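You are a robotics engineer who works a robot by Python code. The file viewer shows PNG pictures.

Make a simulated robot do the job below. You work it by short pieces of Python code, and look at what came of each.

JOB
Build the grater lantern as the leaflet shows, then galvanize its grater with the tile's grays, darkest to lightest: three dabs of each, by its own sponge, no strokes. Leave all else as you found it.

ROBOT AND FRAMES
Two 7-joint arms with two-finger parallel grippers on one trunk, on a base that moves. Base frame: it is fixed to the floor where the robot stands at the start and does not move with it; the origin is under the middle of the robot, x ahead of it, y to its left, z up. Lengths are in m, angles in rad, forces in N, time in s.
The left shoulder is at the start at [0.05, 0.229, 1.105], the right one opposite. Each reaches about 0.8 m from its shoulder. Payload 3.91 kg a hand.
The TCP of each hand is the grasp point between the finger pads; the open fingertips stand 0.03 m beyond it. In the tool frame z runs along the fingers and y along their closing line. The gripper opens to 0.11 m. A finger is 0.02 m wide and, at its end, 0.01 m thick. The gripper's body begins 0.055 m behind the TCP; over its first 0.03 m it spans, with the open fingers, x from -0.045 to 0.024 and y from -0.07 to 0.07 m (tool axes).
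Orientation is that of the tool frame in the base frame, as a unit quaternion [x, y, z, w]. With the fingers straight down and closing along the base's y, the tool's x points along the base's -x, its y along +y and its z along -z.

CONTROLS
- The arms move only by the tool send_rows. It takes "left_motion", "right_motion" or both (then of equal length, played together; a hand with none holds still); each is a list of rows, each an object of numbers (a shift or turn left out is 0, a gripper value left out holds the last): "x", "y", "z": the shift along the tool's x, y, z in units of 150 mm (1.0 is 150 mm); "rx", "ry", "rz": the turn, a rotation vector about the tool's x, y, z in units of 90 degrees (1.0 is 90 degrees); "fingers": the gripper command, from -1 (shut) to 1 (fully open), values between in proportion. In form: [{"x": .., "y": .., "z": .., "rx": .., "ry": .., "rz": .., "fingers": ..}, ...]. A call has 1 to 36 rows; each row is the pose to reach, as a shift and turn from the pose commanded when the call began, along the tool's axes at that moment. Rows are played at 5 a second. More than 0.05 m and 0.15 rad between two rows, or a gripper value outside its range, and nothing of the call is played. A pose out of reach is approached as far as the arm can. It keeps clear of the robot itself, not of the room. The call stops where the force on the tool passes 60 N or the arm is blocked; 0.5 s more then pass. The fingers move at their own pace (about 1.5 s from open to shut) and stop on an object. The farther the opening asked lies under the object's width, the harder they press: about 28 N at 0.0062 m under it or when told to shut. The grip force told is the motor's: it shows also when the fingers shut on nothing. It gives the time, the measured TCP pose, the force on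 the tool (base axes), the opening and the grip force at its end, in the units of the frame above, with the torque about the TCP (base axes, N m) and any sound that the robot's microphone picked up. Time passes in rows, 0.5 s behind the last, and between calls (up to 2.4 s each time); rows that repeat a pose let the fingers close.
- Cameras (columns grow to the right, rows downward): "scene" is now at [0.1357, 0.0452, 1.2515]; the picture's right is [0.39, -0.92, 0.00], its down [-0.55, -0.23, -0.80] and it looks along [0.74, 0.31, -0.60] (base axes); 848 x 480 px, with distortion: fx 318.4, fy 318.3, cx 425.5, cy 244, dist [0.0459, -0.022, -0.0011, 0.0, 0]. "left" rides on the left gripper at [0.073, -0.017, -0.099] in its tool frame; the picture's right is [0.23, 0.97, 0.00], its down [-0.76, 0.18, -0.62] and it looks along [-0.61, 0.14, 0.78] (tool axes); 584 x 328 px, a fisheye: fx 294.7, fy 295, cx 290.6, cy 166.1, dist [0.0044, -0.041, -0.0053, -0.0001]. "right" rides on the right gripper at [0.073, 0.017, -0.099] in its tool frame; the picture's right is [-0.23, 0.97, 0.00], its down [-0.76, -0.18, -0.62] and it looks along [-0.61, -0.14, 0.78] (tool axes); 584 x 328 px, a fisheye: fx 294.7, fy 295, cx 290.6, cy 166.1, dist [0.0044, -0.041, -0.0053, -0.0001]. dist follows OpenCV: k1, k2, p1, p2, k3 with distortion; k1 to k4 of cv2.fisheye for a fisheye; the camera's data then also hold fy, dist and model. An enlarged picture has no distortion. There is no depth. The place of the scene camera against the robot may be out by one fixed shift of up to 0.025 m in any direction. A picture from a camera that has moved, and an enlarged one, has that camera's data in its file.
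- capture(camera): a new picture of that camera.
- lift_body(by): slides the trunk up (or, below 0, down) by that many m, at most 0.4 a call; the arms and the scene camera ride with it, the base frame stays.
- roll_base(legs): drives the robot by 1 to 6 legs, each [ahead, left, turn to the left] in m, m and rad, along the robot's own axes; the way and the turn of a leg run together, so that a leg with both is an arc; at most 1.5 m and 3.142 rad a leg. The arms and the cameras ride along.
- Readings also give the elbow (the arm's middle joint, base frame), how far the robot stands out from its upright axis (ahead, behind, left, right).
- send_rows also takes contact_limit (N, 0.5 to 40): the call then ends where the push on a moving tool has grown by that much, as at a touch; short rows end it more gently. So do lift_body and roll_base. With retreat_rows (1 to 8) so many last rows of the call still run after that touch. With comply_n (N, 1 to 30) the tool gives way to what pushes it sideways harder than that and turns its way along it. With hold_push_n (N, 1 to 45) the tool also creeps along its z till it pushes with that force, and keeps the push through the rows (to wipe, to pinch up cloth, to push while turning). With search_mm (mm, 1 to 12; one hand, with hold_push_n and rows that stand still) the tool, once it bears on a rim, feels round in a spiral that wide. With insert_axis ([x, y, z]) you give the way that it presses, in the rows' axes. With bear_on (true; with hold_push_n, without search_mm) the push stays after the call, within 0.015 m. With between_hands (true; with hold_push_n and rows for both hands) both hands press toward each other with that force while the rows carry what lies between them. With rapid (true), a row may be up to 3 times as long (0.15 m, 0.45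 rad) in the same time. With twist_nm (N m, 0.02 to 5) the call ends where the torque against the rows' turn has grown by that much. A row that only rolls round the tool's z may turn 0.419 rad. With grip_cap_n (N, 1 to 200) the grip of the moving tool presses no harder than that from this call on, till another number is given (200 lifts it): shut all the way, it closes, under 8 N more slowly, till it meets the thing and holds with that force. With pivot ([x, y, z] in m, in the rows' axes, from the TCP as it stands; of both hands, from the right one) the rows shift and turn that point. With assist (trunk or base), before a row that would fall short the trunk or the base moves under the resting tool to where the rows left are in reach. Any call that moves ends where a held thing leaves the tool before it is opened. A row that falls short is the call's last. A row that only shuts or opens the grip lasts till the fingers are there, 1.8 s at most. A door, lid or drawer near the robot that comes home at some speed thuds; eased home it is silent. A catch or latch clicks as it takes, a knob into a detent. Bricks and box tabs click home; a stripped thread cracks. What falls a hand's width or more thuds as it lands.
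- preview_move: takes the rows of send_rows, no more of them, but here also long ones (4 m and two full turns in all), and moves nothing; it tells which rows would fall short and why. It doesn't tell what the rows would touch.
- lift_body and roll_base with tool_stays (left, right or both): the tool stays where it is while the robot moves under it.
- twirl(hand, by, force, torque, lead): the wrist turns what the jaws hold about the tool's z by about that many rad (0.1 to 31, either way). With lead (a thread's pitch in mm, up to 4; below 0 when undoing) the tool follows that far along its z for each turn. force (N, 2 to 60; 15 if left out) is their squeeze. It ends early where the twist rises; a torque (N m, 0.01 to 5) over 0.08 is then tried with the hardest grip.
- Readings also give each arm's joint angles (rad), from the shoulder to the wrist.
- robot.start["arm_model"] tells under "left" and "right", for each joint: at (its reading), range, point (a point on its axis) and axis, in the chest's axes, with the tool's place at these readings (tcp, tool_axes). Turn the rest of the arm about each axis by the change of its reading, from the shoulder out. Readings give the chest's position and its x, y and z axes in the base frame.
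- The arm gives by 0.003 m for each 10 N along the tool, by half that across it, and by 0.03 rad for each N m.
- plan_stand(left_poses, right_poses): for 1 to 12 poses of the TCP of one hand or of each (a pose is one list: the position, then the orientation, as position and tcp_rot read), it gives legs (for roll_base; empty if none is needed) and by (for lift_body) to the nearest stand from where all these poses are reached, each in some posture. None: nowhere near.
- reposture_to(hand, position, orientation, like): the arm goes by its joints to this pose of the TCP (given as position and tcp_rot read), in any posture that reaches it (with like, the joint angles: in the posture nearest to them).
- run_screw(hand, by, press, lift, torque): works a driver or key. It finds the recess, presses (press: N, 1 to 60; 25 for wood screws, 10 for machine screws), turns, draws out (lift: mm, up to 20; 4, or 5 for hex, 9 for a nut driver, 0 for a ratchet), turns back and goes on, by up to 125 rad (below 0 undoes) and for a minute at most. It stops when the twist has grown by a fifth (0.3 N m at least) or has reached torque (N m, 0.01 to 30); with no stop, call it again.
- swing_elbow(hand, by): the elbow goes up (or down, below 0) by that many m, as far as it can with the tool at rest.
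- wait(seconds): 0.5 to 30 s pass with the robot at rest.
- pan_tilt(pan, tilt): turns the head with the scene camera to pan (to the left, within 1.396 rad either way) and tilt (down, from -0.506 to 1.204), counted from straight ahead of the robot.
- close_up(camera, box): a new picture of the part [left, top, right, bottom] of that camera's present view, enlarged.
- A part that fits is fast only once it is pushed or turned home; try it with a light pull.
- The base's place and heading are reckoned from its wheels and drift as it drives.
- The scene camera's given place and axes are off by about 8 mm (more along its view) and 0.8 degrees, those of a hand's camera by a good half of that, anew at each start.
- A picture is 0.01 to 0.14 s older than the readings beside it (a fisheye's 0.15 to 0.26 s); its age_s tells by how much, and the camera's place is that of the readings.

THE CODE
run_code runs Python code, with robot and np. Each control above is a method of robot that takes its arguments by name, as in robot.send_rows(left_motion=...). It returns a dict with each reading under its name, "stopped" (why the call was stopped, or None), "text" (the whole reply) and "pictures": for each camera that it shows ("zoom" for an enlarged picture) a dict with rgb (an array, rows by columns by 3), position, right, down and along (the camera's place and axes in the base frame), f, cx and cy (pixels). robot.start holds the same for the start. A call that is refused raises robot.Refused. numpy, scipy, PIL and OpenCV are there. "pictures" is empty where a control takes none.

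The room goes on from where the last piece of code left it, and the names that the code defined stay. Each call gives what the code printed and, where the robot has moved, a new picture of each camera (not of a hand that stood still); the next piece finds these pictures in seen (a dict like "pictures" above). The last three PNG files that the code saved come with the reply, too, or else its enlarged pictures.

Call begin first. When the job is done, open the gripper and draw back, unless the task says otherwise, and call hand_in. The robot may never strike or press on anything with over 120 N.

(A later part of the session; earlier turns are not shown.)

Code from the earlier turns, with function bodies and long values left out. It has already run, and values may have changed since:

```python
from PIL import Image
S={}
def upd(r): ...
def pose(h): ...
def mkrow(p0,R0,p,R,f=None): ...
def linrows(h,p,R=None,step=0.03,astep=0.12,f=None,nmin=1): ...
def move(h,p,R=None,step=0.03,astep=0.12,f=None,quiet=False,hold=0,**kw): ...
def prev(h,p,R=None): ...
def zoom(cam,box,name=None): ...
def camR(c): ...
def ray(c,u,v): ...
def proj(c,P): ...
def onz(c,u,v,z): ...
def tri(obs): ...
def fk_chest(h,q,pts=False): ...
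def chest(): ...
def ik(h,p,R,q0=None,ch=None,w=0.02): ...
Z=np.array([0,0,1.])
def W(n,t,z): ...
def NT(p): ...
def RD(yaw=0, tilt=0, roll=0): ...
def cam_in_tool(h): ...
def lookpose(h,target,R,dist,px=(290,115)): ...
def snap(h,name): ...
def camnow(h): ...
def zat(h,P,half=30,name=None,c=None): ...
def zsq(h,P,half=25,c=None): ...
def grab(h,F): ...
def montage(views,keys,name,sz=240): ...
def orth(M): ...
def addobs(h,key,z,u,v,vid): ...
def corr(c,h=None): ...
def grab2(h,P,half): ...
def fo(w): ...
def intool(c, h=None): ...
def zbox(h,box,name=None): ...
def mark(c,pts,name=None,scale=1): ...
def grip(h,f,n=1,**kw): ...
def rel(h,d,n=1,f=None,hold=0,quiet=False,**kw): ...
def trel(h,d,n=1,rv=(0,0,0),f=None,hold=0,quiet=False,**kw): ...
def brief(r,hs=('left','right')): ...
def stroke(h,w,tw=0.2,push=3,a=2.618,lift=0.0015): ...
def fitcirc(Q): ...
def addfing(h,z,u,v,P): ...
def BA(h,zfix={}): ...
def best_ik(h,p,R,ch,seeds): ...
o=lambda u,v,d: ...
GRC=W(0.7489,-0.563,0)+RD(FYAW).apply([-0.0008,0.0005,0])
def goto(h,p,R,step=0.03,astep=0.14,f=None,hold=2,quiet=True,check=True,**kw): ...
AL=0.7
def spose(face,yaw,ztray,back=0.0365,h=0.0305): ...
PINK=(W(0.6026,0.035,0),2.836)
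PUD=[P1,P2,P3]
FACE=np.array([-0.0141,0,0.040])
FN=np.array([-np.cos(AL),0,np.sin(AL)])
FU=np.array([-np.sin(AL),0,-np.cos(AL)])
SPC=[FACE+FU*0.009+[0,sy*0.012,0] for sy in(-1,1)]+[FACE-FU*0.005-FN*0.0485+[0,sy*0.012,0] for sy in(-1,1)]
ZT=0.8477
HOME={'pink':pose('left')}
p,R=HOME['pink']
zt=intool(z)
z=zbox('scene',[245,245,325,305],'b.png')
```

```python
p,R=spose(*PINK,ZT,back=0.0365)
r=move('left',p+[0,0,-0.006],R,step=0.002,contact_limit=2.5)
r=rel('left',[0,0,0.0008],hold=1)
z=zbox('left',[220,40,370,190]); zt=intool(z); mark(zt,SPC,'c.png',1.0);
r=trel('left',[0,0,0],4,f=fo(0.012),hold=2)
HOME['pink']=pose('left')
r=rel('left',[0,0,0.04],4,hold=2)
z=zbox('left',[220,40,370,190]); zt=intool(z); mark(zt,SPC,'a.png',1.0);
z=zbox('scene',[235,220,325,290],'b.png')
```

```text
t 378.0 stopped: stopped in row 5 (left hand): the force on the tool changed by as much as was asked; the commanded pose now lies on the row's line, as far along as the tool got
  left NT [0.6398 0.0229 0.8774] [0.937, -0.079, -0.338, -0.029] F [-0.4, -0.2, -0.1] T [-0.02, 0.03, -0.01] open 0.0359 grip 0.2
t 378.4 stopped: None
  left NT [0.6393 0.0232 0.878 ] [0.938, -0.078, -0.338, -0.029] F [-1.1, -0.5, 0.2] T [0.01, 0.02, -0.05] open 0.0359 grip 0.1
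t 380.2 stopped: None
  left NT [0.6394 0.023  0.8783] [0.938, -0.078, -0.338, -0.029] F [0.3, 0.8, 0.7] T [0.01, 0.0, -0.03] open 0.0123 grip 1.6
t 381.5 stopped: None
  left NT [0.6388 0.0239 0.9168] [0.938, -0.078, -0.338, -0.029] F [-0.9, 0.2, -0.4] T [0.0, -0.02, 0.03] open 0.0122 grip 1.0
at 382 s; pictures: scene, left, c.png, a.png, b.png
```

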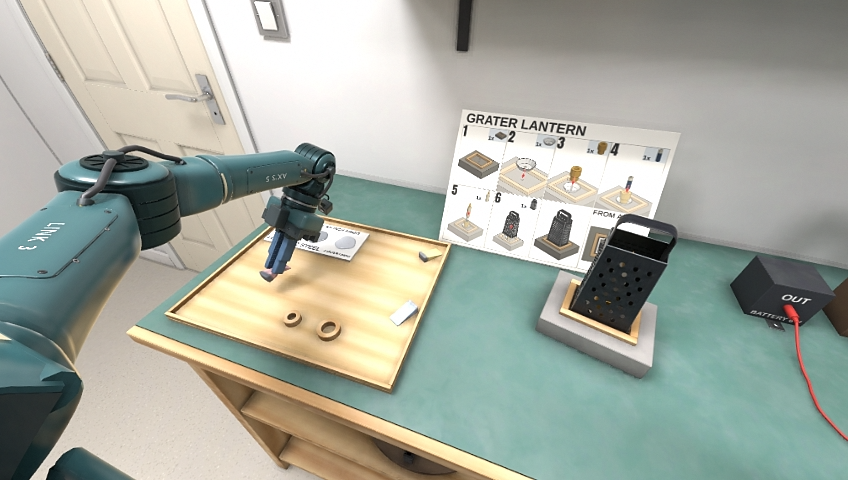

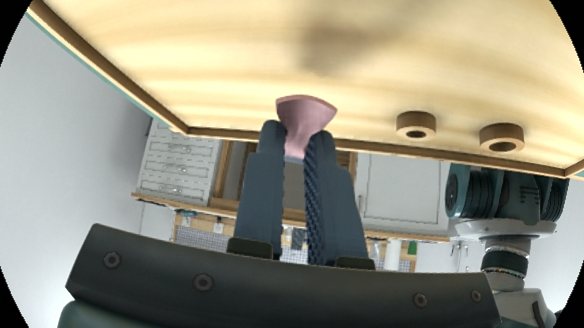

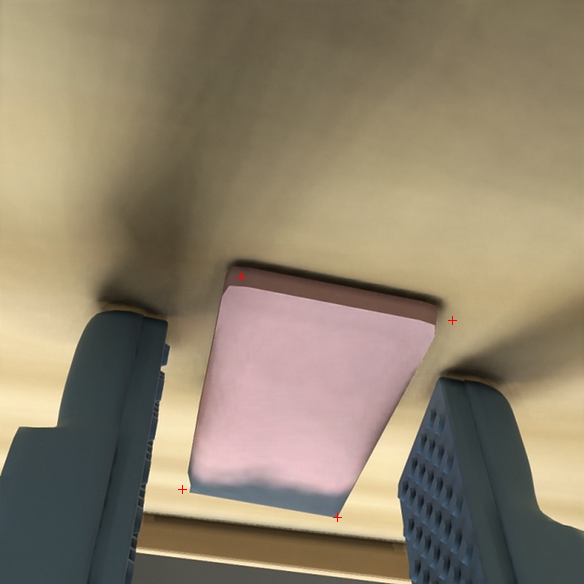

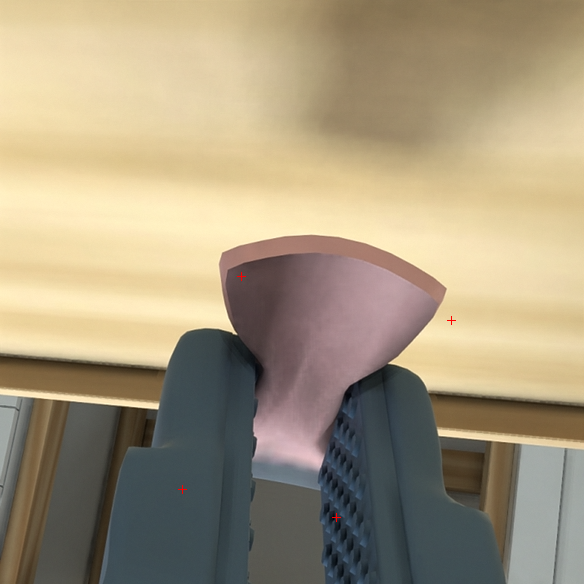

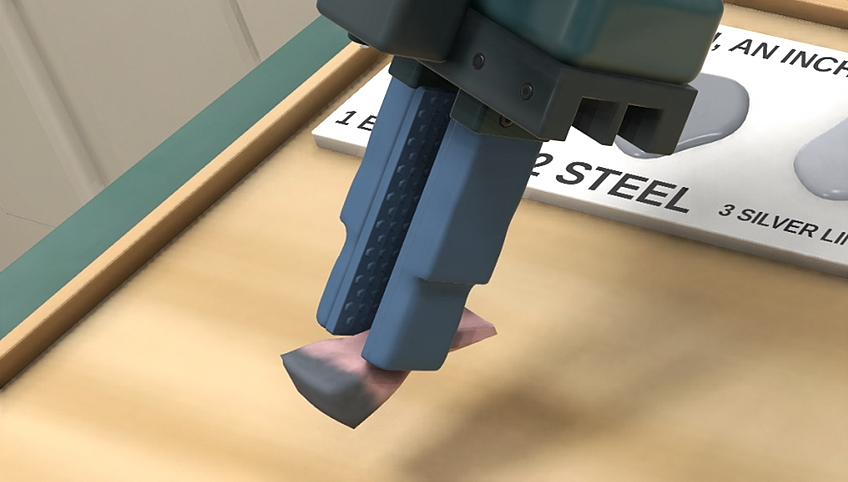

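```python
def fpose(P,R,F=None):
    return np.array(P)-R.apply(FACE if F is None else F)
Rdip=RD(2.42,AL-np.pi/2); print(Rdip.apply(FN))
r=goto('left',pose('left')[0]+[0,0,0.04],RD(2.6,0.3))
pd=fpose([PUD[0][0],PUD[0][1],0.853+0.035],Rdip); print(NT(pd))
r=goto('left',pd+[0,0,0.02],Rdip,hold=1)
r=goto('left',pd,Rdip,hold=3,quiet=False); print(S['left_joint angles'])
def szoom(P,half=22,name=None,pts=None):
    c=camnow('scene'); u,v=proj(c,P)[0]; z=dict(zoom('scene',[u-half*1.76,v-half,u+half*1.76,v+half]))
    im=z['rgb'] if pts is None else mark(z,pts)
    if name: Image.fromarray(im).save(name)
    return z
SOFF=W(0.013,-0.008,0)
p,R=pose('left'); w=S['left_opening']/2
z=szoom(p+R.apply(FACE)+SOFF,30,'a.png')
```

```text
[-0.  0. -1.]
[0.7617 0.1388 0.9246]
Traceback (most recent call last):
  File "code93", line 6, in <module>
    r=goto('left',pd+[0,0,0.02],Rdip,hold=1)
  File "code84", line 5, in goto
    assert 'every row is in reach' in t,t
           ^^^^^^^^^^^^^^^^^^^^^^^^^^^^
AssertionError: left hand would fall short: row 9 (row 9: the arm is stretched; short by 0.011 m and 0.07 rad; the last pose is in reach with the trunk moved by -0.1 m; with assist the robot looks for a place from which the rows are in reach)
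at 383 s; pictures: scene, left
```

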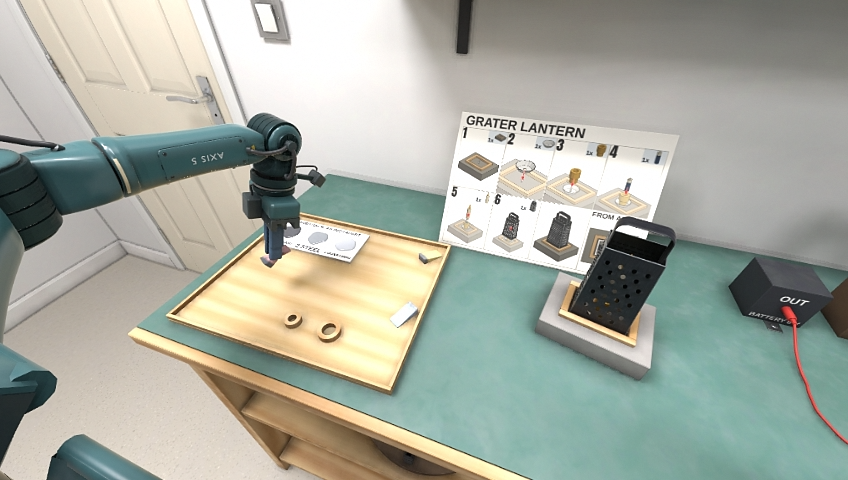

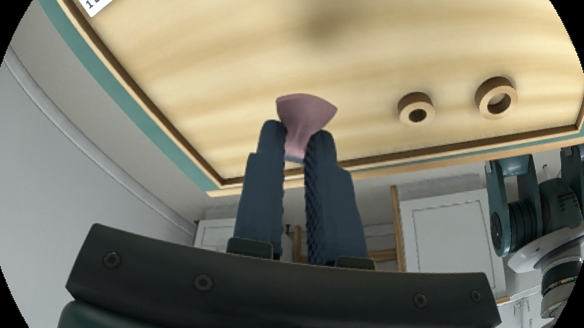

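```python
print(NT(chest()[0]),S['left_joint angles'])
for yaw in(2.6,2.75,2.9,3.1,3.4):
    Rd=RD(yaw,AL-np.pi/2); pd=fpose([PUD[0][0],PUD[0][1],0.85],Rd); o=ik('left',pd,Rd); print(yaw,o[0].round(2),round(o[1],4),NT(o[3])); prev('left',pd,Rd)
```

```text
[ 0.1867 -0.4406  1.1972] [1.489, 1.089, -1.632, 1.356, -1.658, 1.723, -0.272]
2.6 [ 1.02  0.87 -0.94  0.27 -0.92  1.12 -1.57] 0.0002 [0.4233 0.0157 1.097 ]
every row is in reach
2.75 [ 0.82  1.04 -0.87  0.69 -0.96  0.85 -1.27] 0.0 [0.3709 0.0473 1.09  ]
every row is in reach
2.9 [ 0.77  1.12 -0.94  0.9  -1.01  0.62 -1.01] 0.0 [0.3482 0.0609 1.0982]
every row is in reach
3.1 [ 0.77  1.19 -1.05  1.09 -1.33  0.4  -0.48] 0.0 [0.3348 0.0699 1.11  ]
every row is in reach
3.4 [ 0.69  1.18 -0.95  1.26 -2.28  0.47  0.62] 0.0 [0.3307 0.0684 1.101 ]
every row is in reach
at 383 s; pictures: scene
```

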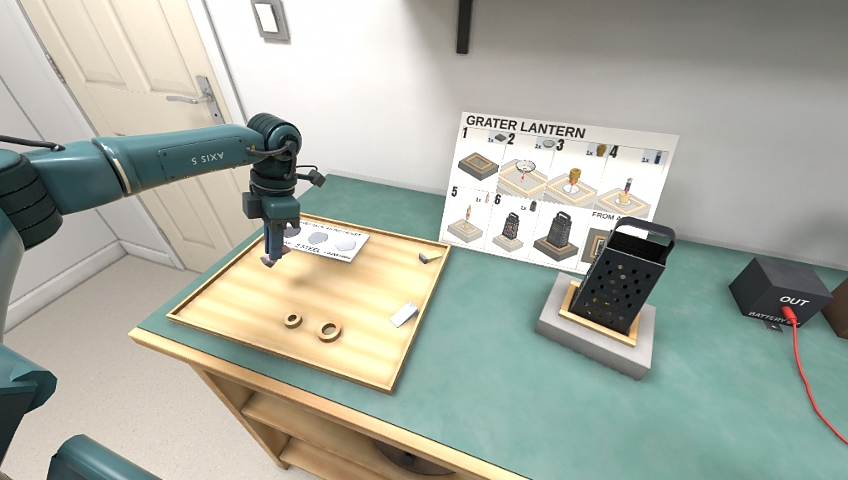

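```python
def szoom(P,half=22,name=None,pts=None):
    c=camnow('scene'); u,v=proj(c,P)[0]; z=dict(zoom('scene',[u-half*1.76,v-half,u+half*1.76,v+half]))
    im=z['rgb'] if pts is None else mark(z,pts)
    if name: Image.fromarray(im).save(name)
    return z
SOFF=W(0.013,-0.008,0)
Rdip=RD(2.85,AL-np.pi/2)
pd=fpose([PUD[0][0],PUD[0][1],0.853+0.025],Rdip); print(NT(pd))
r=goto('left',pd+[0,0,0.03],Rdip,hold=1)
r=goto('left',pd,Rdip,hold=3,quiet=False); print(S['left_joint angles'])
p,R=pose('left'); w=S['left_opening']/2
z=szoom(p+R.apply(FACE)+SOFF,24,'a.png'); zs=z
z=zbox('left',[220,40,370,190]); zt=intool(z); mark(zt,SPC,'b.png',1.0);
```

```text
[0.7573 0.1308 0.9146]
t 386.3 stopped: None
  left NT [0.7565 0.1299 0.9151] [0.904, -0.073, 0.42, 0.034] F [-0.4, 0.0, -0.6] T [0.01, 0.01, -0.01] open 0.0121 grip 0.6
[0.981, 1.19, -1.237, 0.929, -0.831, 0.648, -1.075]
at 386 s; pictures: scene, left, a.png, b.png
```

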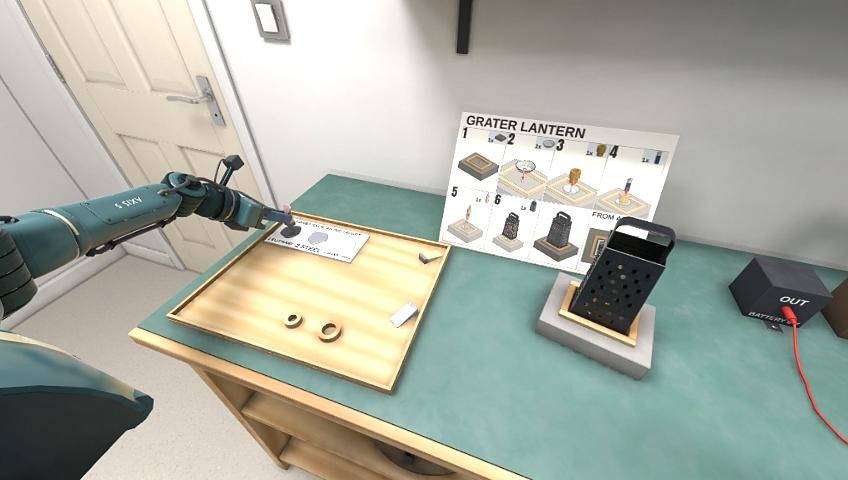

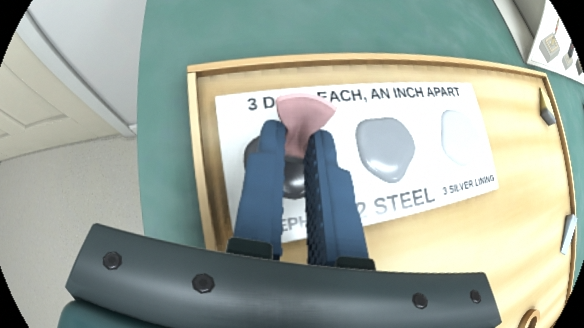

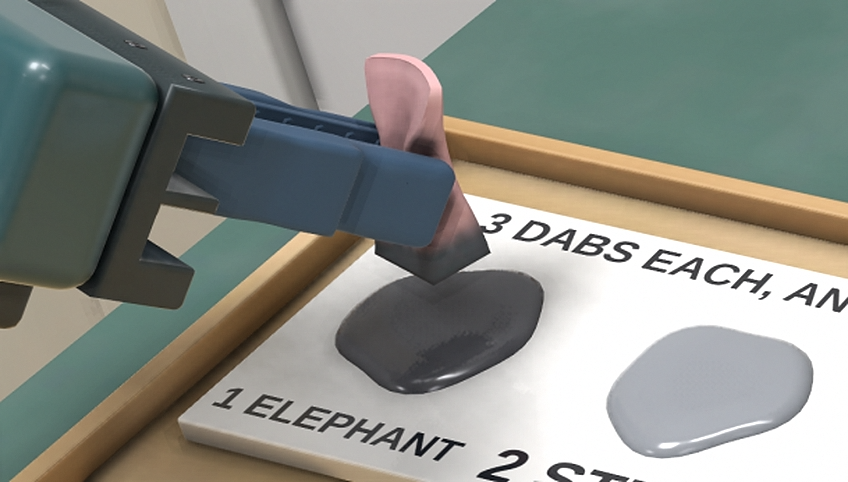

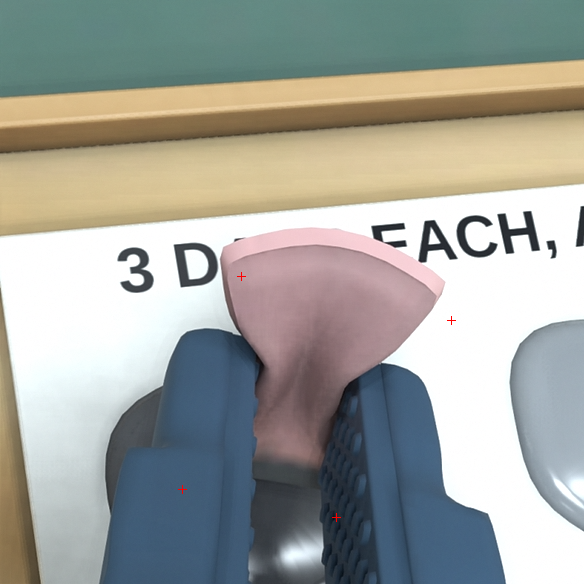

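```python
def toolcam(z,p,R,refs):
    # scene zoom expressed in the tool frame, shifted so that known tool points land on their pixels
    o=dict(z); Ri=R.inv()
    o['position']=Ri.apply(np.array(z['position'])-p)
    for k_ in('right','down','along'): o[k_]=Ri.apply(z[k_])
    d=[]
    for (u,v),P in refs:
        a,b=ray(o,u,v); q=np.array(P)-a; d.append(q-b*(q@b))
    o['position']=o['position']+np.mean(d,0); print('shift',NT(R.apply(np.mean(d,0))),np.std(d,0)); return o
def ony(c,u,v,y):
    o,d=ray(c,u,v); return o+d*(y-o[1])/d[1]
tc=toolcam(zs,p,R,[((457,167),(0.0094,w+0.009,0.0295)),((433,249),(-0.0094,w+0.009,0.0295))])
for u,v,y in[(434,286,0.012),(491,252,0.012),(375,253,-0.012)]:
    q=ony(tc,u,v,y); print(q,'along',(q-FACE)@FN,'up',(q-FACE)@FU)
mark(tc,[FACE+FU*su_*0.009+[0,sy*0.012,0] for sy in(-1,1) for su_ in(-1,1)]+[R.inv().apply(np.r_[PUD[0][:2],0.853]-p)],'a.png');
```

```text
shift [-0.011   0.0088 -0.0016] [0.0007 0.0004 0.0005]
[-0.0197  0.012   0.0369] along 0.002286370588699956 up 0.00601727549829521
[-0.009   0.012   0.0488] along 0.0017654625604191332 up -0.009973322589561153
[-0.0205 -0.012   0.0376] along 0.0033731202691603583 up 0.005937392052104127
at 386 s; pictures: a.png
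```

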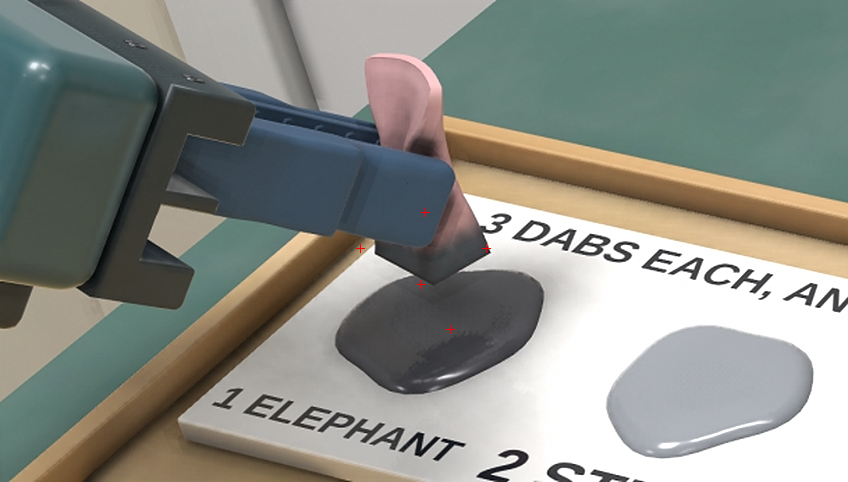

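```python
FE=FACE+0.0025*FN-0.002*FU
def dip(i,Rd,FE,depth=0.003,ztile=0.8525,name='a.png'):
    pd=fpose([PUD[i][0],PUD[i][1],ztile+0.008],Rd,FE)
    r=move('left',pd,Rd,step=0.008,hold=2,quiet=True)
    p,R=pose('left'); d=fpose([PUD[i][0],PUD[i][1],ztile-depth],Rd,FE)-p
    r=rel('left',[0,0,d[2]],5,hold=3,contact_limit=3.5); print('mean',r.get('left_mean force'))
    p,R=pose('left'); print('face z',(p+R.apply(FE))[2])
    z=szoom(p+R.apply(FE)+SOFF+[0,0,0.01],24,name)
    r=rel('left',[0,0,0.012],4,quiet=True)
    r=rel('left',[0,0,0.035],3,hold=2,quiet=True)
PUD[0]=PUD[0]+W(-0.001,0.001,0)
dip(0,Rdip,FE)
p,R=pose('left'); z=szoom(p+R.apply(FE)+SOFF-[0,0,0.01],24,'b.png')
```

```text
t 389.0 stopped: None
  left NT [0.755  0.13   0.8901] [0.904, -0.07, 0.42, 0.032] F [-0.4, -0.4, 1.2] T [0.0, -0.03, 0.02] open 0.0122 grip 0.6
mean [-0.39, -0.2, 1.64]
face z 0.8510233363184461
at 391 s; pictures: scene, left, a.png, b.png
```

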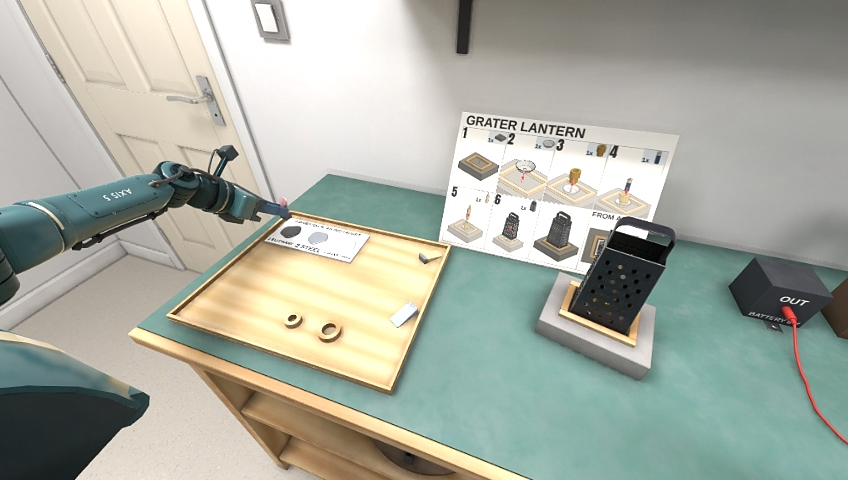

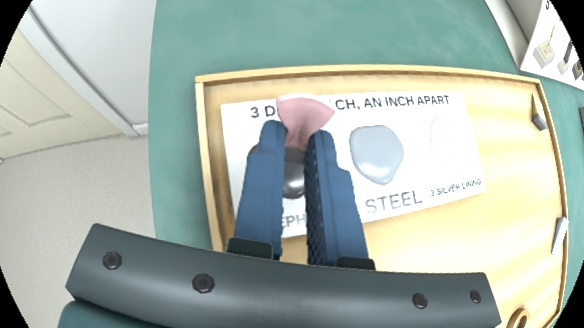

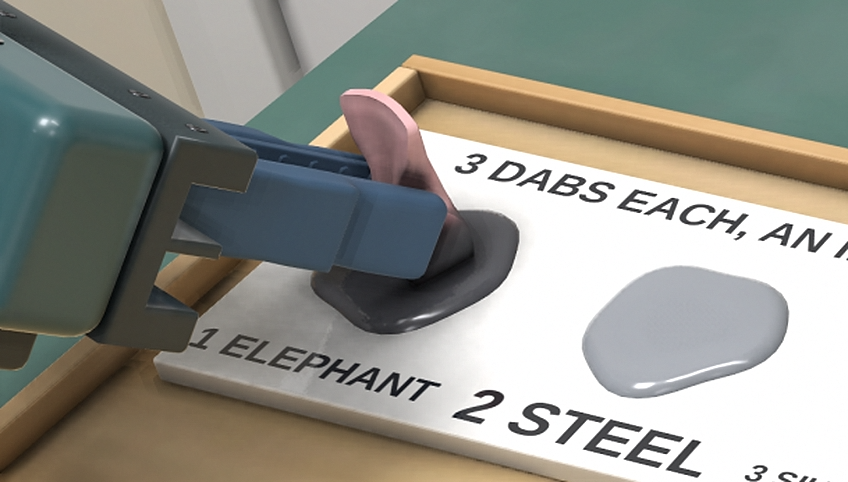

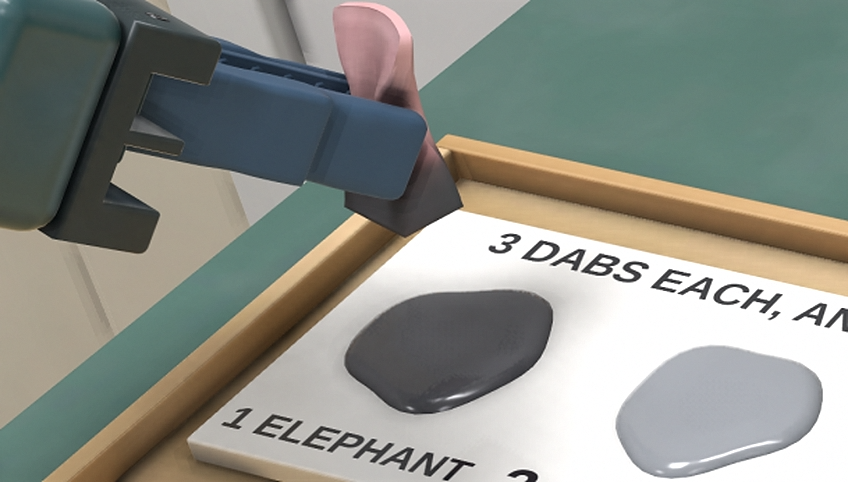

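```python
GYAW=-0.211; GN=W(np.cos(GYAW),np.sin(GYAW),0); GT=W(-np.sin(GYAW),np.cos(GYAW),0); LEAN=0.031
def gpt(s,z): return np.array([GRC[0],GRC[1],0])-GN*(0.0302-(z-0.882)*LEAN)+GT*s+[0,0,z]
tg=gpt(0,0.95)
for yaw,tilt in[(1.1,0.6),(1.1,0.3),(1.1-np.pi,-1.5),(1.0,0.5)]:
    R=RD(yaw,tilt); p=lookpose('right',tg,R,0.33,(290,110)); o=ik('right',p,R); print(yaw,tilt,NT(p),o[0].round(2),o[1]); prev('right',p,R)
Rdab=RD(GYAW,AL-LEAN); print(Rdab.apply(FN),GN)
for s_,z_ in[(0.027,0.92),(0.027,0.98),(-0.027,0.92),(-0.027,0.98)]:
    p=fpose(gpt(s_,z_),Rdab,FE); o=ik('left',p,Rdab,[1.5,-0.2,-1.8,1.36,-2.26,1.27,-1.57]); print(NT(p),o[0].round(2),o[1],NT(o[3]))
```

```text
1.1 0.6 [ 0.6278 -0.7015  1.0666] [ 2.49  1.15 -2.57  2.24 -1.62  0.69 -3.  ] 0.03112182241017189
right hand would fall short: row 6, 7, 8, 9 (row 6: joint 7 at its end (1 is at the shoulder); short by 0.012 m and 0.122 rad; another posture of the arm reaches the last pose; with assist the robot looks for a place from which the rows are in reach)
1.1 0.3 [ 0.6469 -0.664   1.1122] [ 1.44  0.93 -1.07  1.98 -1.57  1.7  -3.  ] 0.02753644226373755
right hand would fall short: row 6, 7, 8, 9 (row 6: joint 7 at its end (1 is at the shoulder); short by 0.004 m and 0.035 rad; another posture of the arm reaches the last pose; with assist the robot looks for a place from which the rows are in reach)
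-2.041592653589793 -1.5 [ 0.6539 -0.7323  1.0395] [ 0.31  1.3  -0.56  1.72 -0.21  0.81 -1.76] 2.3091425042141274e-05
every row is in reach
1.0 0.5 [ 0.6206 -0.6808  1.0832] [ 1.61  1.22 -1.42  2.18 -1.57  1.25 -3.  ] 0.020103498309246525
right hand would fall short: row 6, 7, 8 (row 6: joint 7 at its end (1 is at the shoulder); short by 0.007 m and 0.07 rad; another posture of the arm reaches the last pose; with assist the robot looks for a place from which the rows are in reach)
[ 0.9966 -0.0759 -0.031 ] [ 0.9971 -0.0759  0.    ]
[ 0.6896 -0.5222  0.9447] [ 1.55  0.06 -1.88  1.6  -2.31  1.19 -1.56] 5.107463782006124e-06 [ 0.547  -0.2123  1.1846]
[ 0.6914 -0.5226  1.0047] [ 1.69  0.07 -1.83  1.64 -2.16  1.21 -1.6 ] 4.258891345837347e-06 [ 0.5456 -0.2085  1.229 ]
[ 0.6783 -0.575   0.9447] [ 1.52 -0.1  -1.85  1.46 -2.29  1.22 -1.56] 8.36759143989617e-06 [ 0.5425 -0.2621  1.1767]
[ 0.6801 -0.5754  1.0047] [ 1.67 -0.09 -1.81  1.5  -2.14  1.25 -1.59] 7.887501633201265e-06 [ 0.5426 -0.2589  1.2224]
at 391 s; pictures: scene
```

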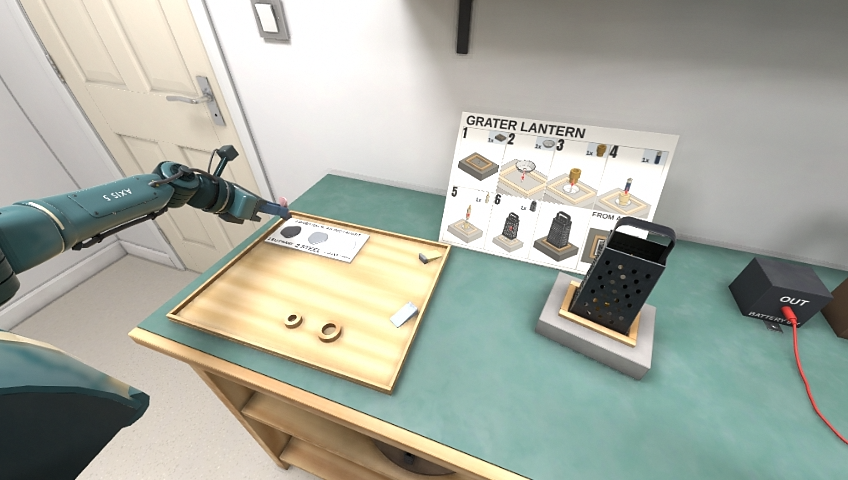

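```python
Rw=RD(1.1-np.pi,-1.5); pw=lookpose('right',tg,Rw,0.36,(290,110))
r=goto('right',pw,Rw,quiet=False); print(S['right_joint angles'],NT(S['right_elbow']))
def to_grater():
    goto('left',W(0.68,0.0,1.0),RD(2.6,0),hold=0)
    goto('left',W(0.65,-0.2,1.02),RD(1.2,0),hold=0)
    goto('left',W(0.63,-0.42,1.02),RD(GYAW,0.4),hold=0)
to_grater()
P=gpt(0.027,0.98)
r=goto('left',fpose(P-0.03*Rdab.apply(FN),Rdab,FE),Rdab,hold=3,quiet=False); print(S['left_joint angles'])
r=upd(robot.pan_tilt(pan=-0.15,tilt=0.7))
z=zsq('right',P-0.01*GN,45); zc=corr(z); p,R=pose('left')
mark(zc,[p+R.apply(FE+FU*su_*0.008+[0,sy*0.012,0]) for sy in(-1,1) for su_ in(-1,1)]+[gpt(s_,z_) for s_ in(-0.037,0.037) for z_ in(1.034,)]+[P],'a.png',1.5);
```

```text
t 395.1 stopped: None
  right NT [ 0.645  -0.7563  1.0558] [0.596, 0.421, 0.558, -0.395] F [0.1, -0.1, -0.8] T [0.01, 0.0, 0.01] open 0.1096 grip 0.0
[1.401, 1.471, -1.796, 1.71, 0.175, 0.874, -2.023] [ 0.285  -0.9738  1.1818]
t 404.1 stopped: None
  left NT [ 0.6615 -0.5151  1.006 ] [0.034, 0.943, -0.014, 0.331] F [0.6, -0.1, 0.7] T [0.01, -0.01, -0.02] open 0.0121 grip 1.0
[1.566, 0.122, -1.717, 1.758, -2.285, 1.372, -1.587]
at 406 s; pictures: scene, right, left, a.png
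```

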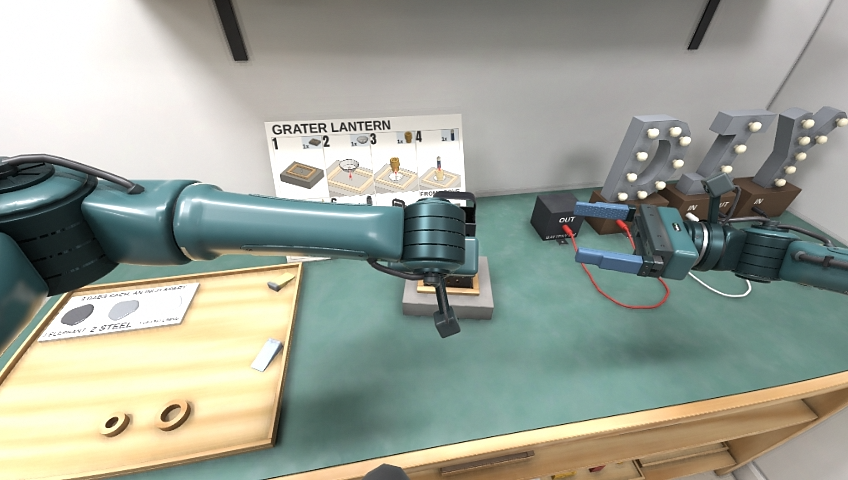

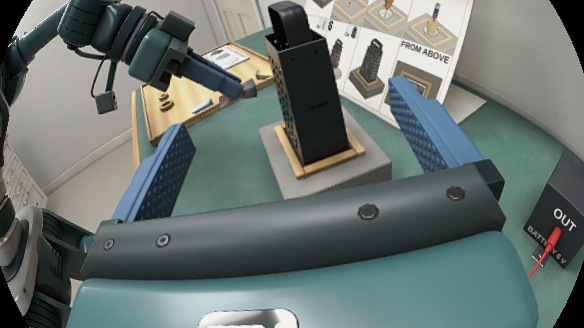

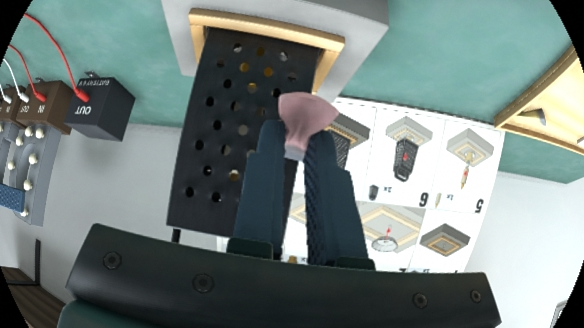

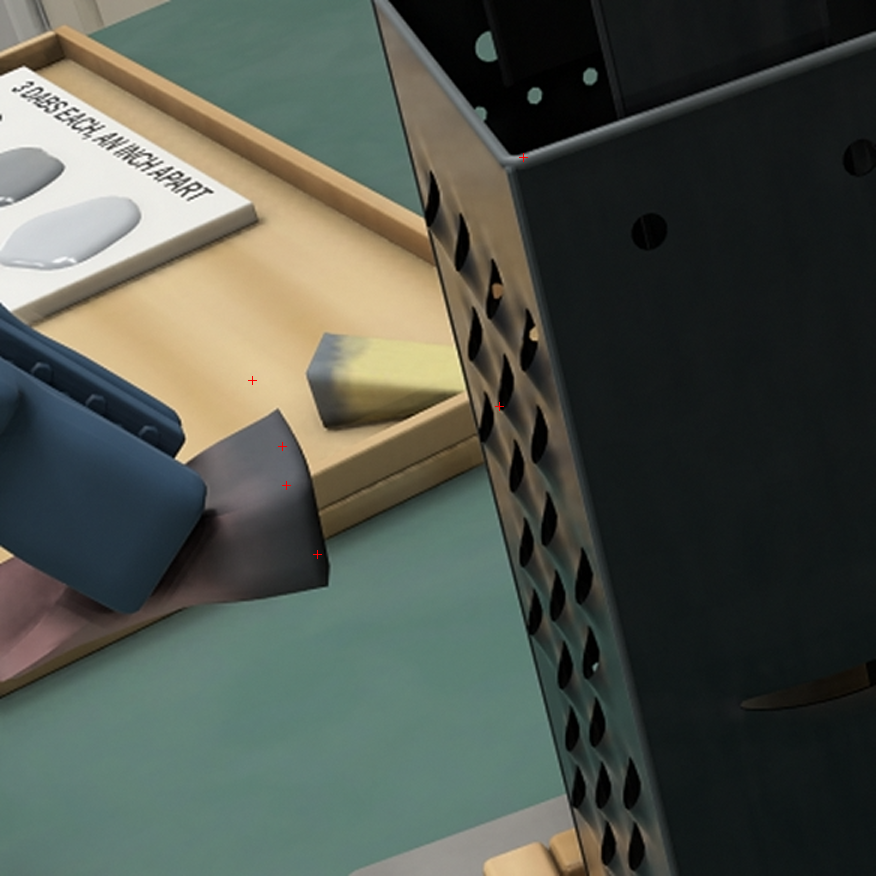

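```python
z=zbox('left',[150,10,390,250]); zl=corr(z)
def hw(z_): return 0.0372+(1.034-z_)*0.037
mark(zl,[gpt(sy*hw(z_),z_) for sy in(-1,1) for z_ in(0.892,0.93,0.97,1.034)]+[P],'a.png',1.6);
```

```text
at 406 s; pictures: a.png
```

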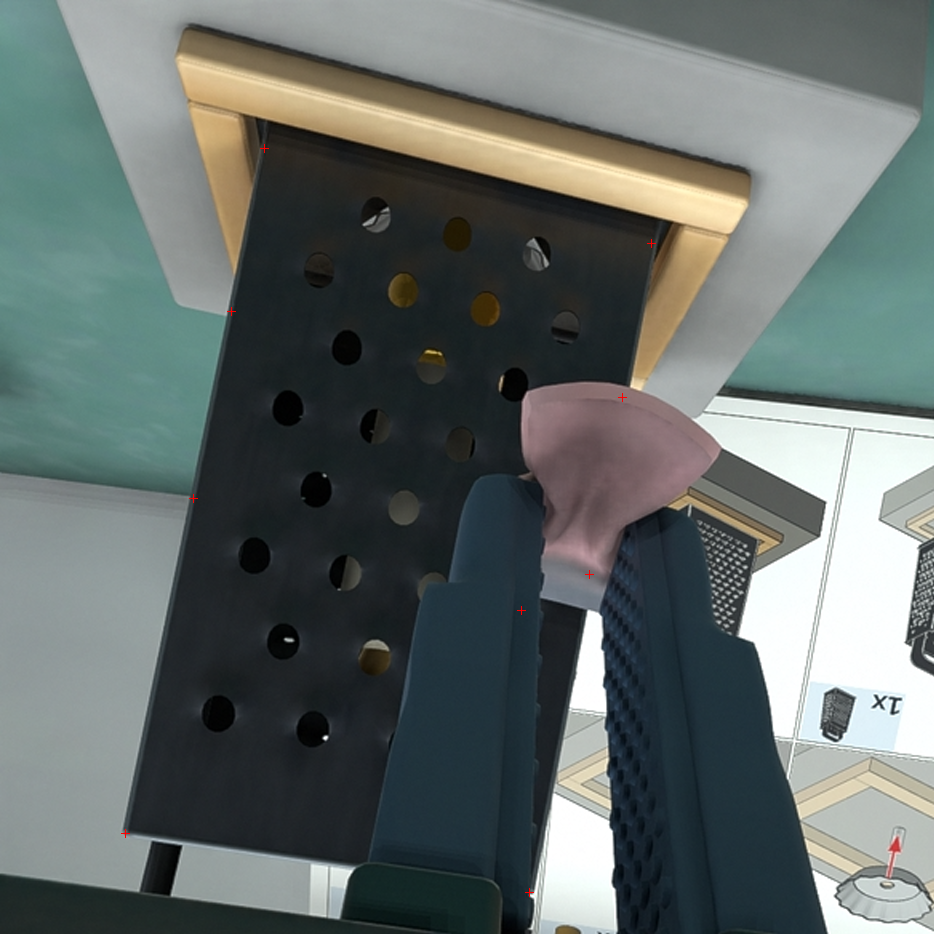

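```python
AX=Rdab.apply(FN)
P=gpt(0.0262,0.982)
r=move('left',fpose(P-0.010*AX,Rdab,FE),Rdab,step=0.007,hold=4); print(r.get('left_mean force'))
z=zsq('right',P-0.005*GN,30); zc=corr(z); p,R=pose('left')
mark(zc,[p+R.apply(FE+FU*su_*0.008+[0,sy*0.012,0]) for sy in(-1,1) for su_ in(-1,1)]+[P],'a.png',1.5); print((P-p-R.apply(FE))@AX)
```

```text
t 407.6 stopped: None
  left NT [ 0.6828 -0.5216  1.0049] [0.034, 0.945, -0.013, 0.326] F [-0.3, 0.4, 0.2] T [0.01, 0.03, -0.01] open 0.0121 grip 0.8
[0.22, 0.37, 0.08]
0.008736348945647033
at 408 s; pictures: scene, left, a.png
```

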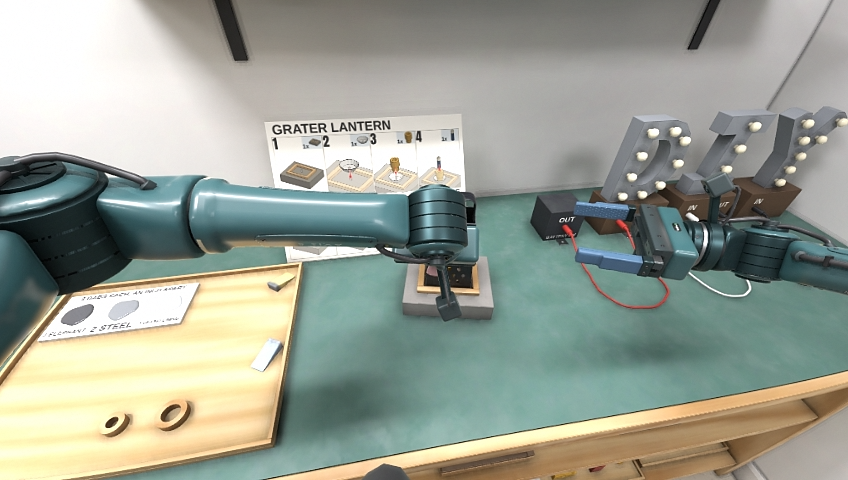

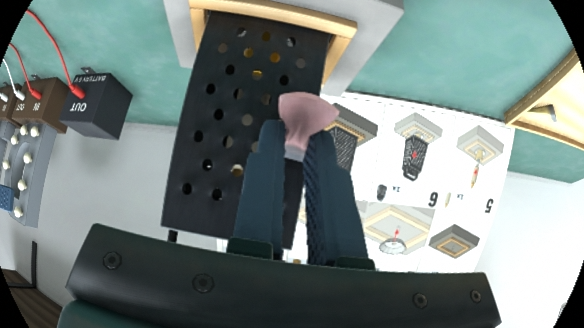

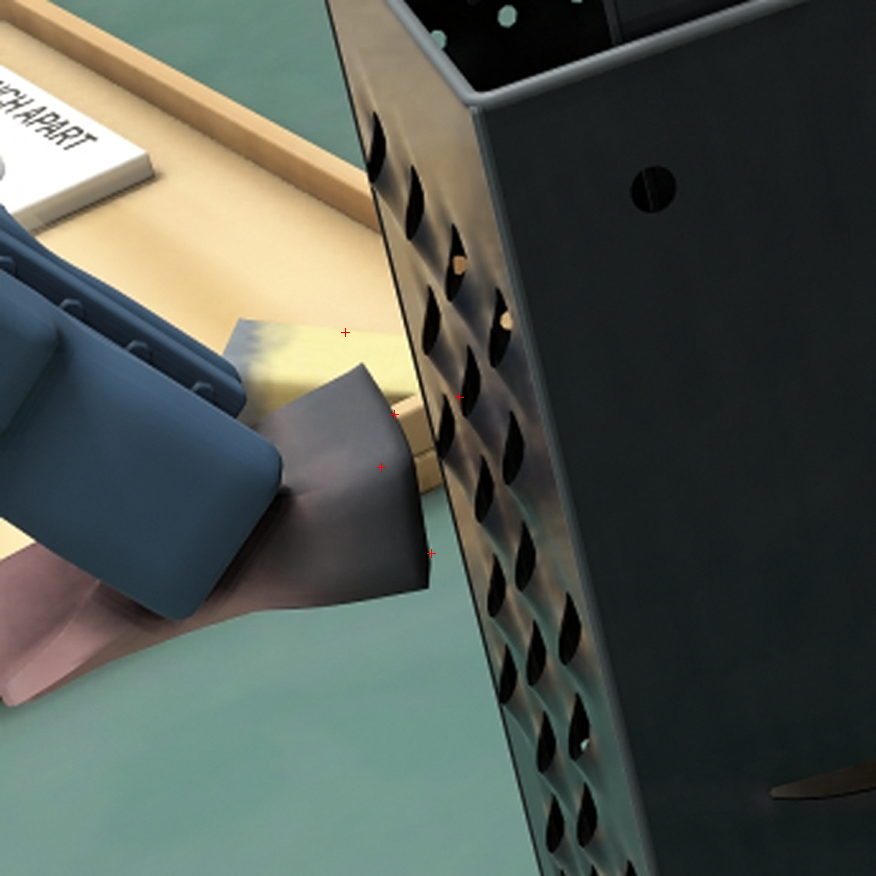

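```python
Rdab=RD(GYAW,AL-LEAN+0.05); AX=GN*np.cos(LEAN)-Z*np.sin(LEAN)
DABS=[]
def dab(s,z_,FE,extra=0.0025,name='a.png',Rd=None):
    Rd=Rd or Rdab
    P=gpt(s,z_)
    move('left',fpose(P-0.012*AX,Rd,FE),Rd,step=0.01,hold=2,quiet=True)
    move('left',fpose(P-0.012*AX,Rd,FE),Rd,step=0.01,hold=2,quiet=True)
    p,R=pose('left'); gap=(P-p-R.apply(FE))@AX
    r=rel('left',AX*(gap+extra),4,hold=3,quiet=True,contact_limit=4)
    p,R=pose('left'); q=p+R.apply(FE)-P
    print('dab',s,z_,'stopped',r['stopped'],'F',r.get('left_mean force'),'off(in,s,z)',np.round([q@AX,q@GT,q[2]],4))
    DABS.append((s+q@GT,z_+q[2]))
    zz=zsq('right',P-0.005*GN,30)
    if name: Image.fromarray(zz['rgb']).save(name)
    r=rel('left',-AX*0.022,5,hold=1,quiet=True)
    return zz['rgb']
dab(0.0262,0.982,FE)
z=zsq('right',gpt(0.0262,0.982)-0.005*GN,30); Image.fromarray(z['rgb']).save('b.png')
r=rel('left',-AX*0.03+GT*0.045,3,hold=3,quiet=True)
z=zbox('left',[130,20,350,240],'c.png')
```

```text
dab 0.0262 0.982 stopped None F [-1.12, 0.25, 0.21] off(in,s,z) [0.0033 0.0016 0.0016]
at 414 s; pictures: scene, left, a.png, b.png, c.png
```

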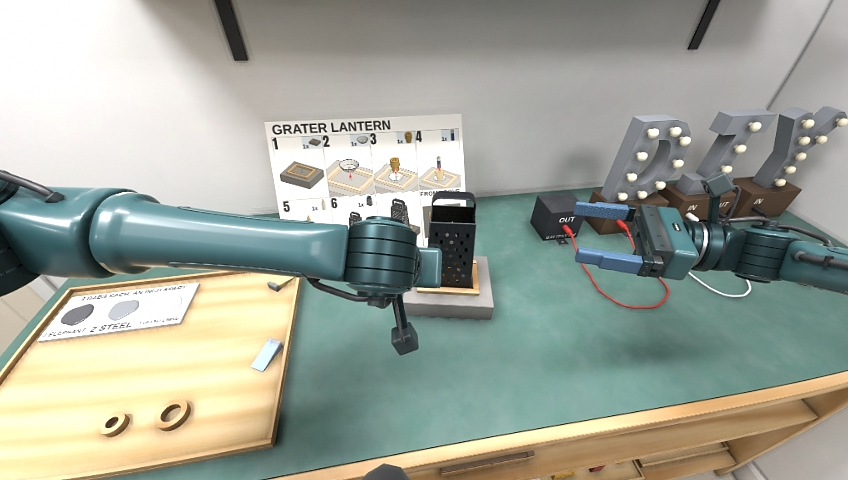

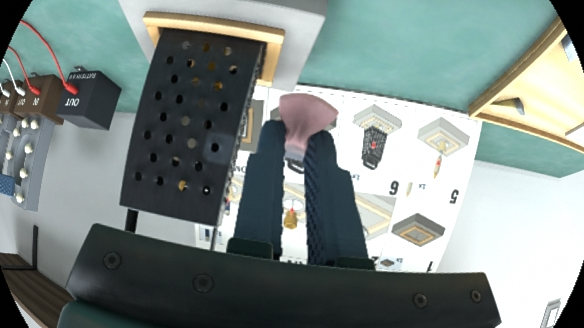

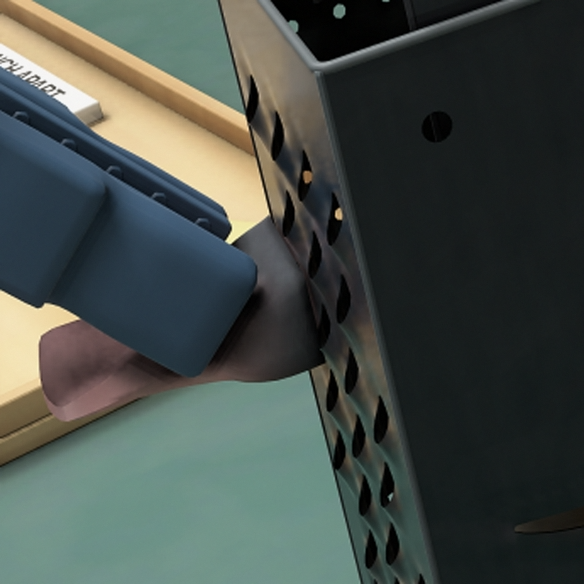

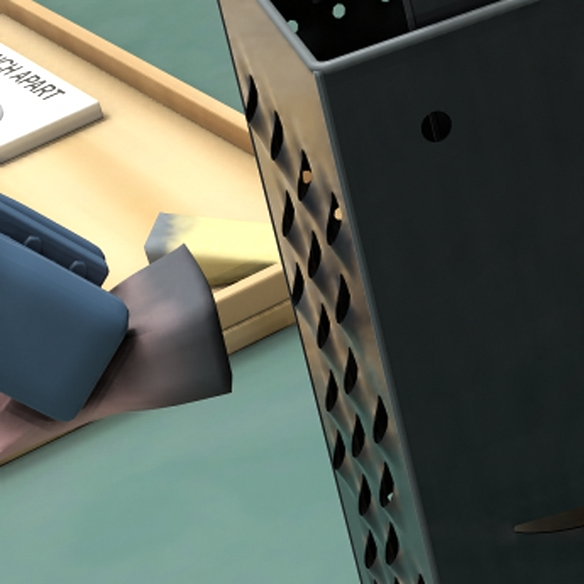

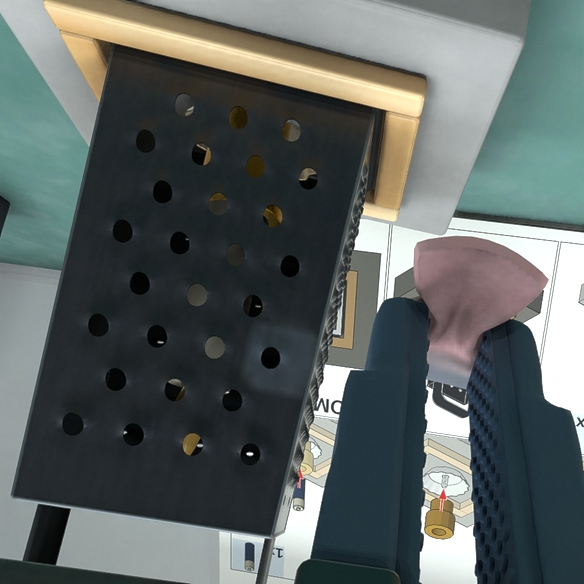

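```python
z=zbox('left',[180,115,250,185],'c.png')
def to_tile(i,Rd,FE):
    goto('left',W(0.62,-0.42,1.02),RD(GYAW,0.4),hold=0)
    goto('left',W(0.65,-0.2,1.02),RD(1.2,0),hold=0)
    goto('left',W(0.68,0.0,1.0),RD(2.6,0),hold=0)
    goto('left',fpose([PUD[i][0],PUD[i][1],0.853+0.055],Rd,FE),Rd,hold=0)
    goto('left',fpose([PUD[i][0],PUD[i][1],0.853+0.025],Rd,FE),Rd,hold=2)
r=upd(robot.pan_tilt(pan=0.2,tilt=0.7))
to_tile(0,Rdip,FE)
z=szoom(gpt(0,0.96)+SOFF,50,'b.png')
dip(0,Rdip,FE,depth=0.004,ztile=0.856,name='a.png')
```

```text
t 427.1 stopped: None
  left NT [0.7519 0.1322 0.8907] [0.904, -0.069, 0.42, 0.03] F [-0.1, -0.1, 0.6] T [-0.03, -0.02, -0.01] open 0.0121 grip 1.0
mean [-0.22, 0.02, 1.15]
face z 0.8516187089615797
at 429 s; pictures: scene, left, c.png, b.png, a.png
```

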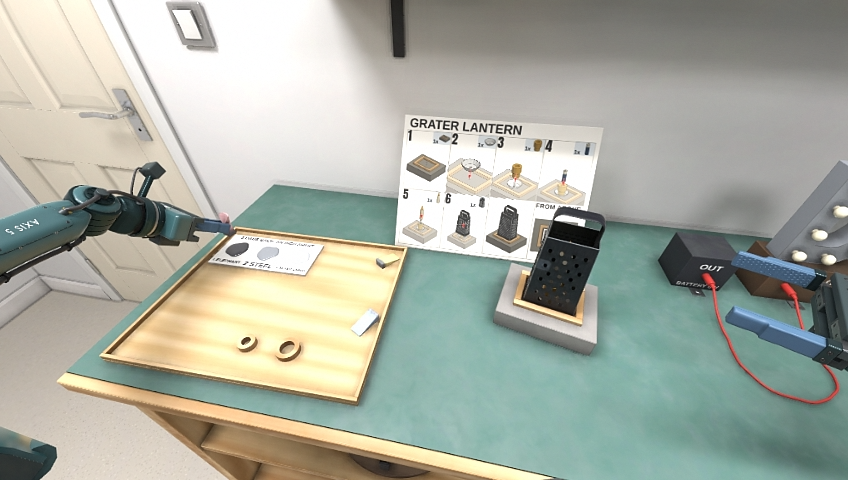

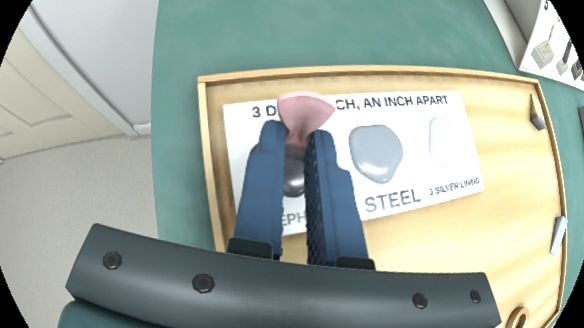

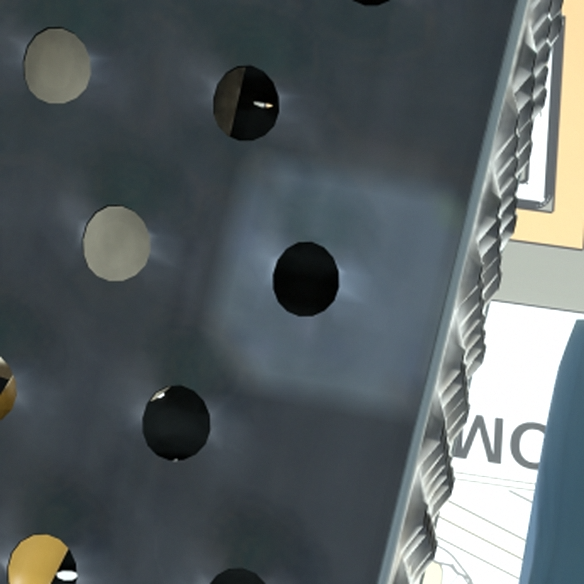

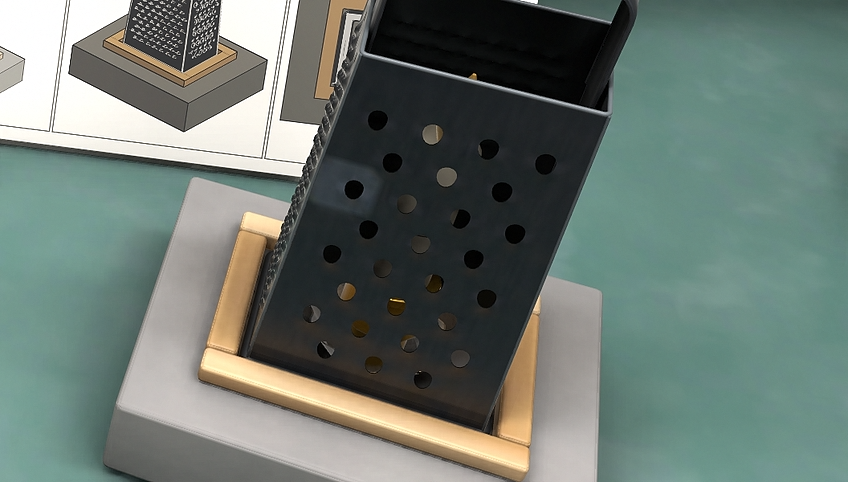

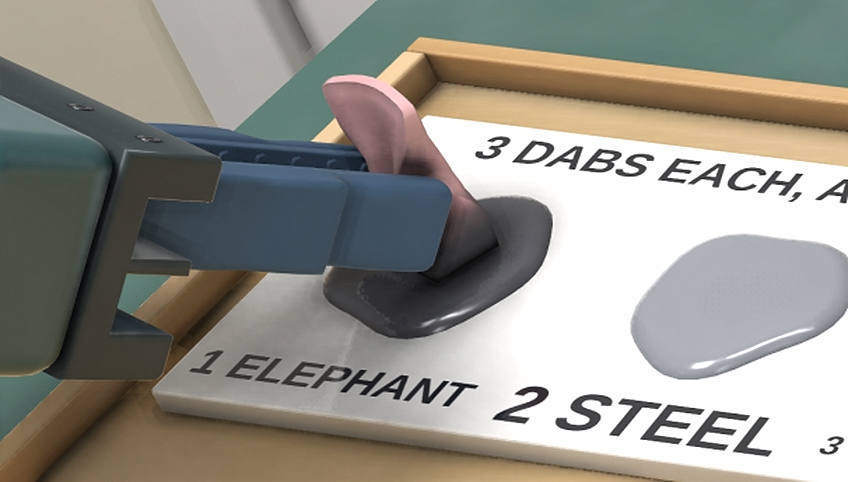

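```python
def approach(s,z_,FE,Rd=None):
    Rd=Rd or Rdab
    goto('left',fpose(gpt(s,z_)-0.035*AX,Rd,FE),Rd,hold=1)
to_grater(); approach(0.0262,0.953,FE)
z=zsq('right',gpt(0.0262,0.953)-0.025*GN,35); zc=corr(z); p,R=pose('left')
mark(zc,[p+R.apply(FE+FU*su_*0.008+[0,sy*0.012,0]) for sy in(-1,1) for su_ in(-1,1)],'b.png')
dab(0.0262,0.953,FE)
r=rel('left',-AX*0.03+GT*0.045+Z*0.02,3,hold=3,quiet=True)
z=zbox('left',[130,20,350,240],'c.png')
```

```text
dab 0.0262 0.953 stopped None F [-0.97, 0.08, -0.06] off(in,s,z) [ 0.0025  0.0008 -0.0001]
at 444 s; pictures: scene, left, b.png, a.png, c.png
```

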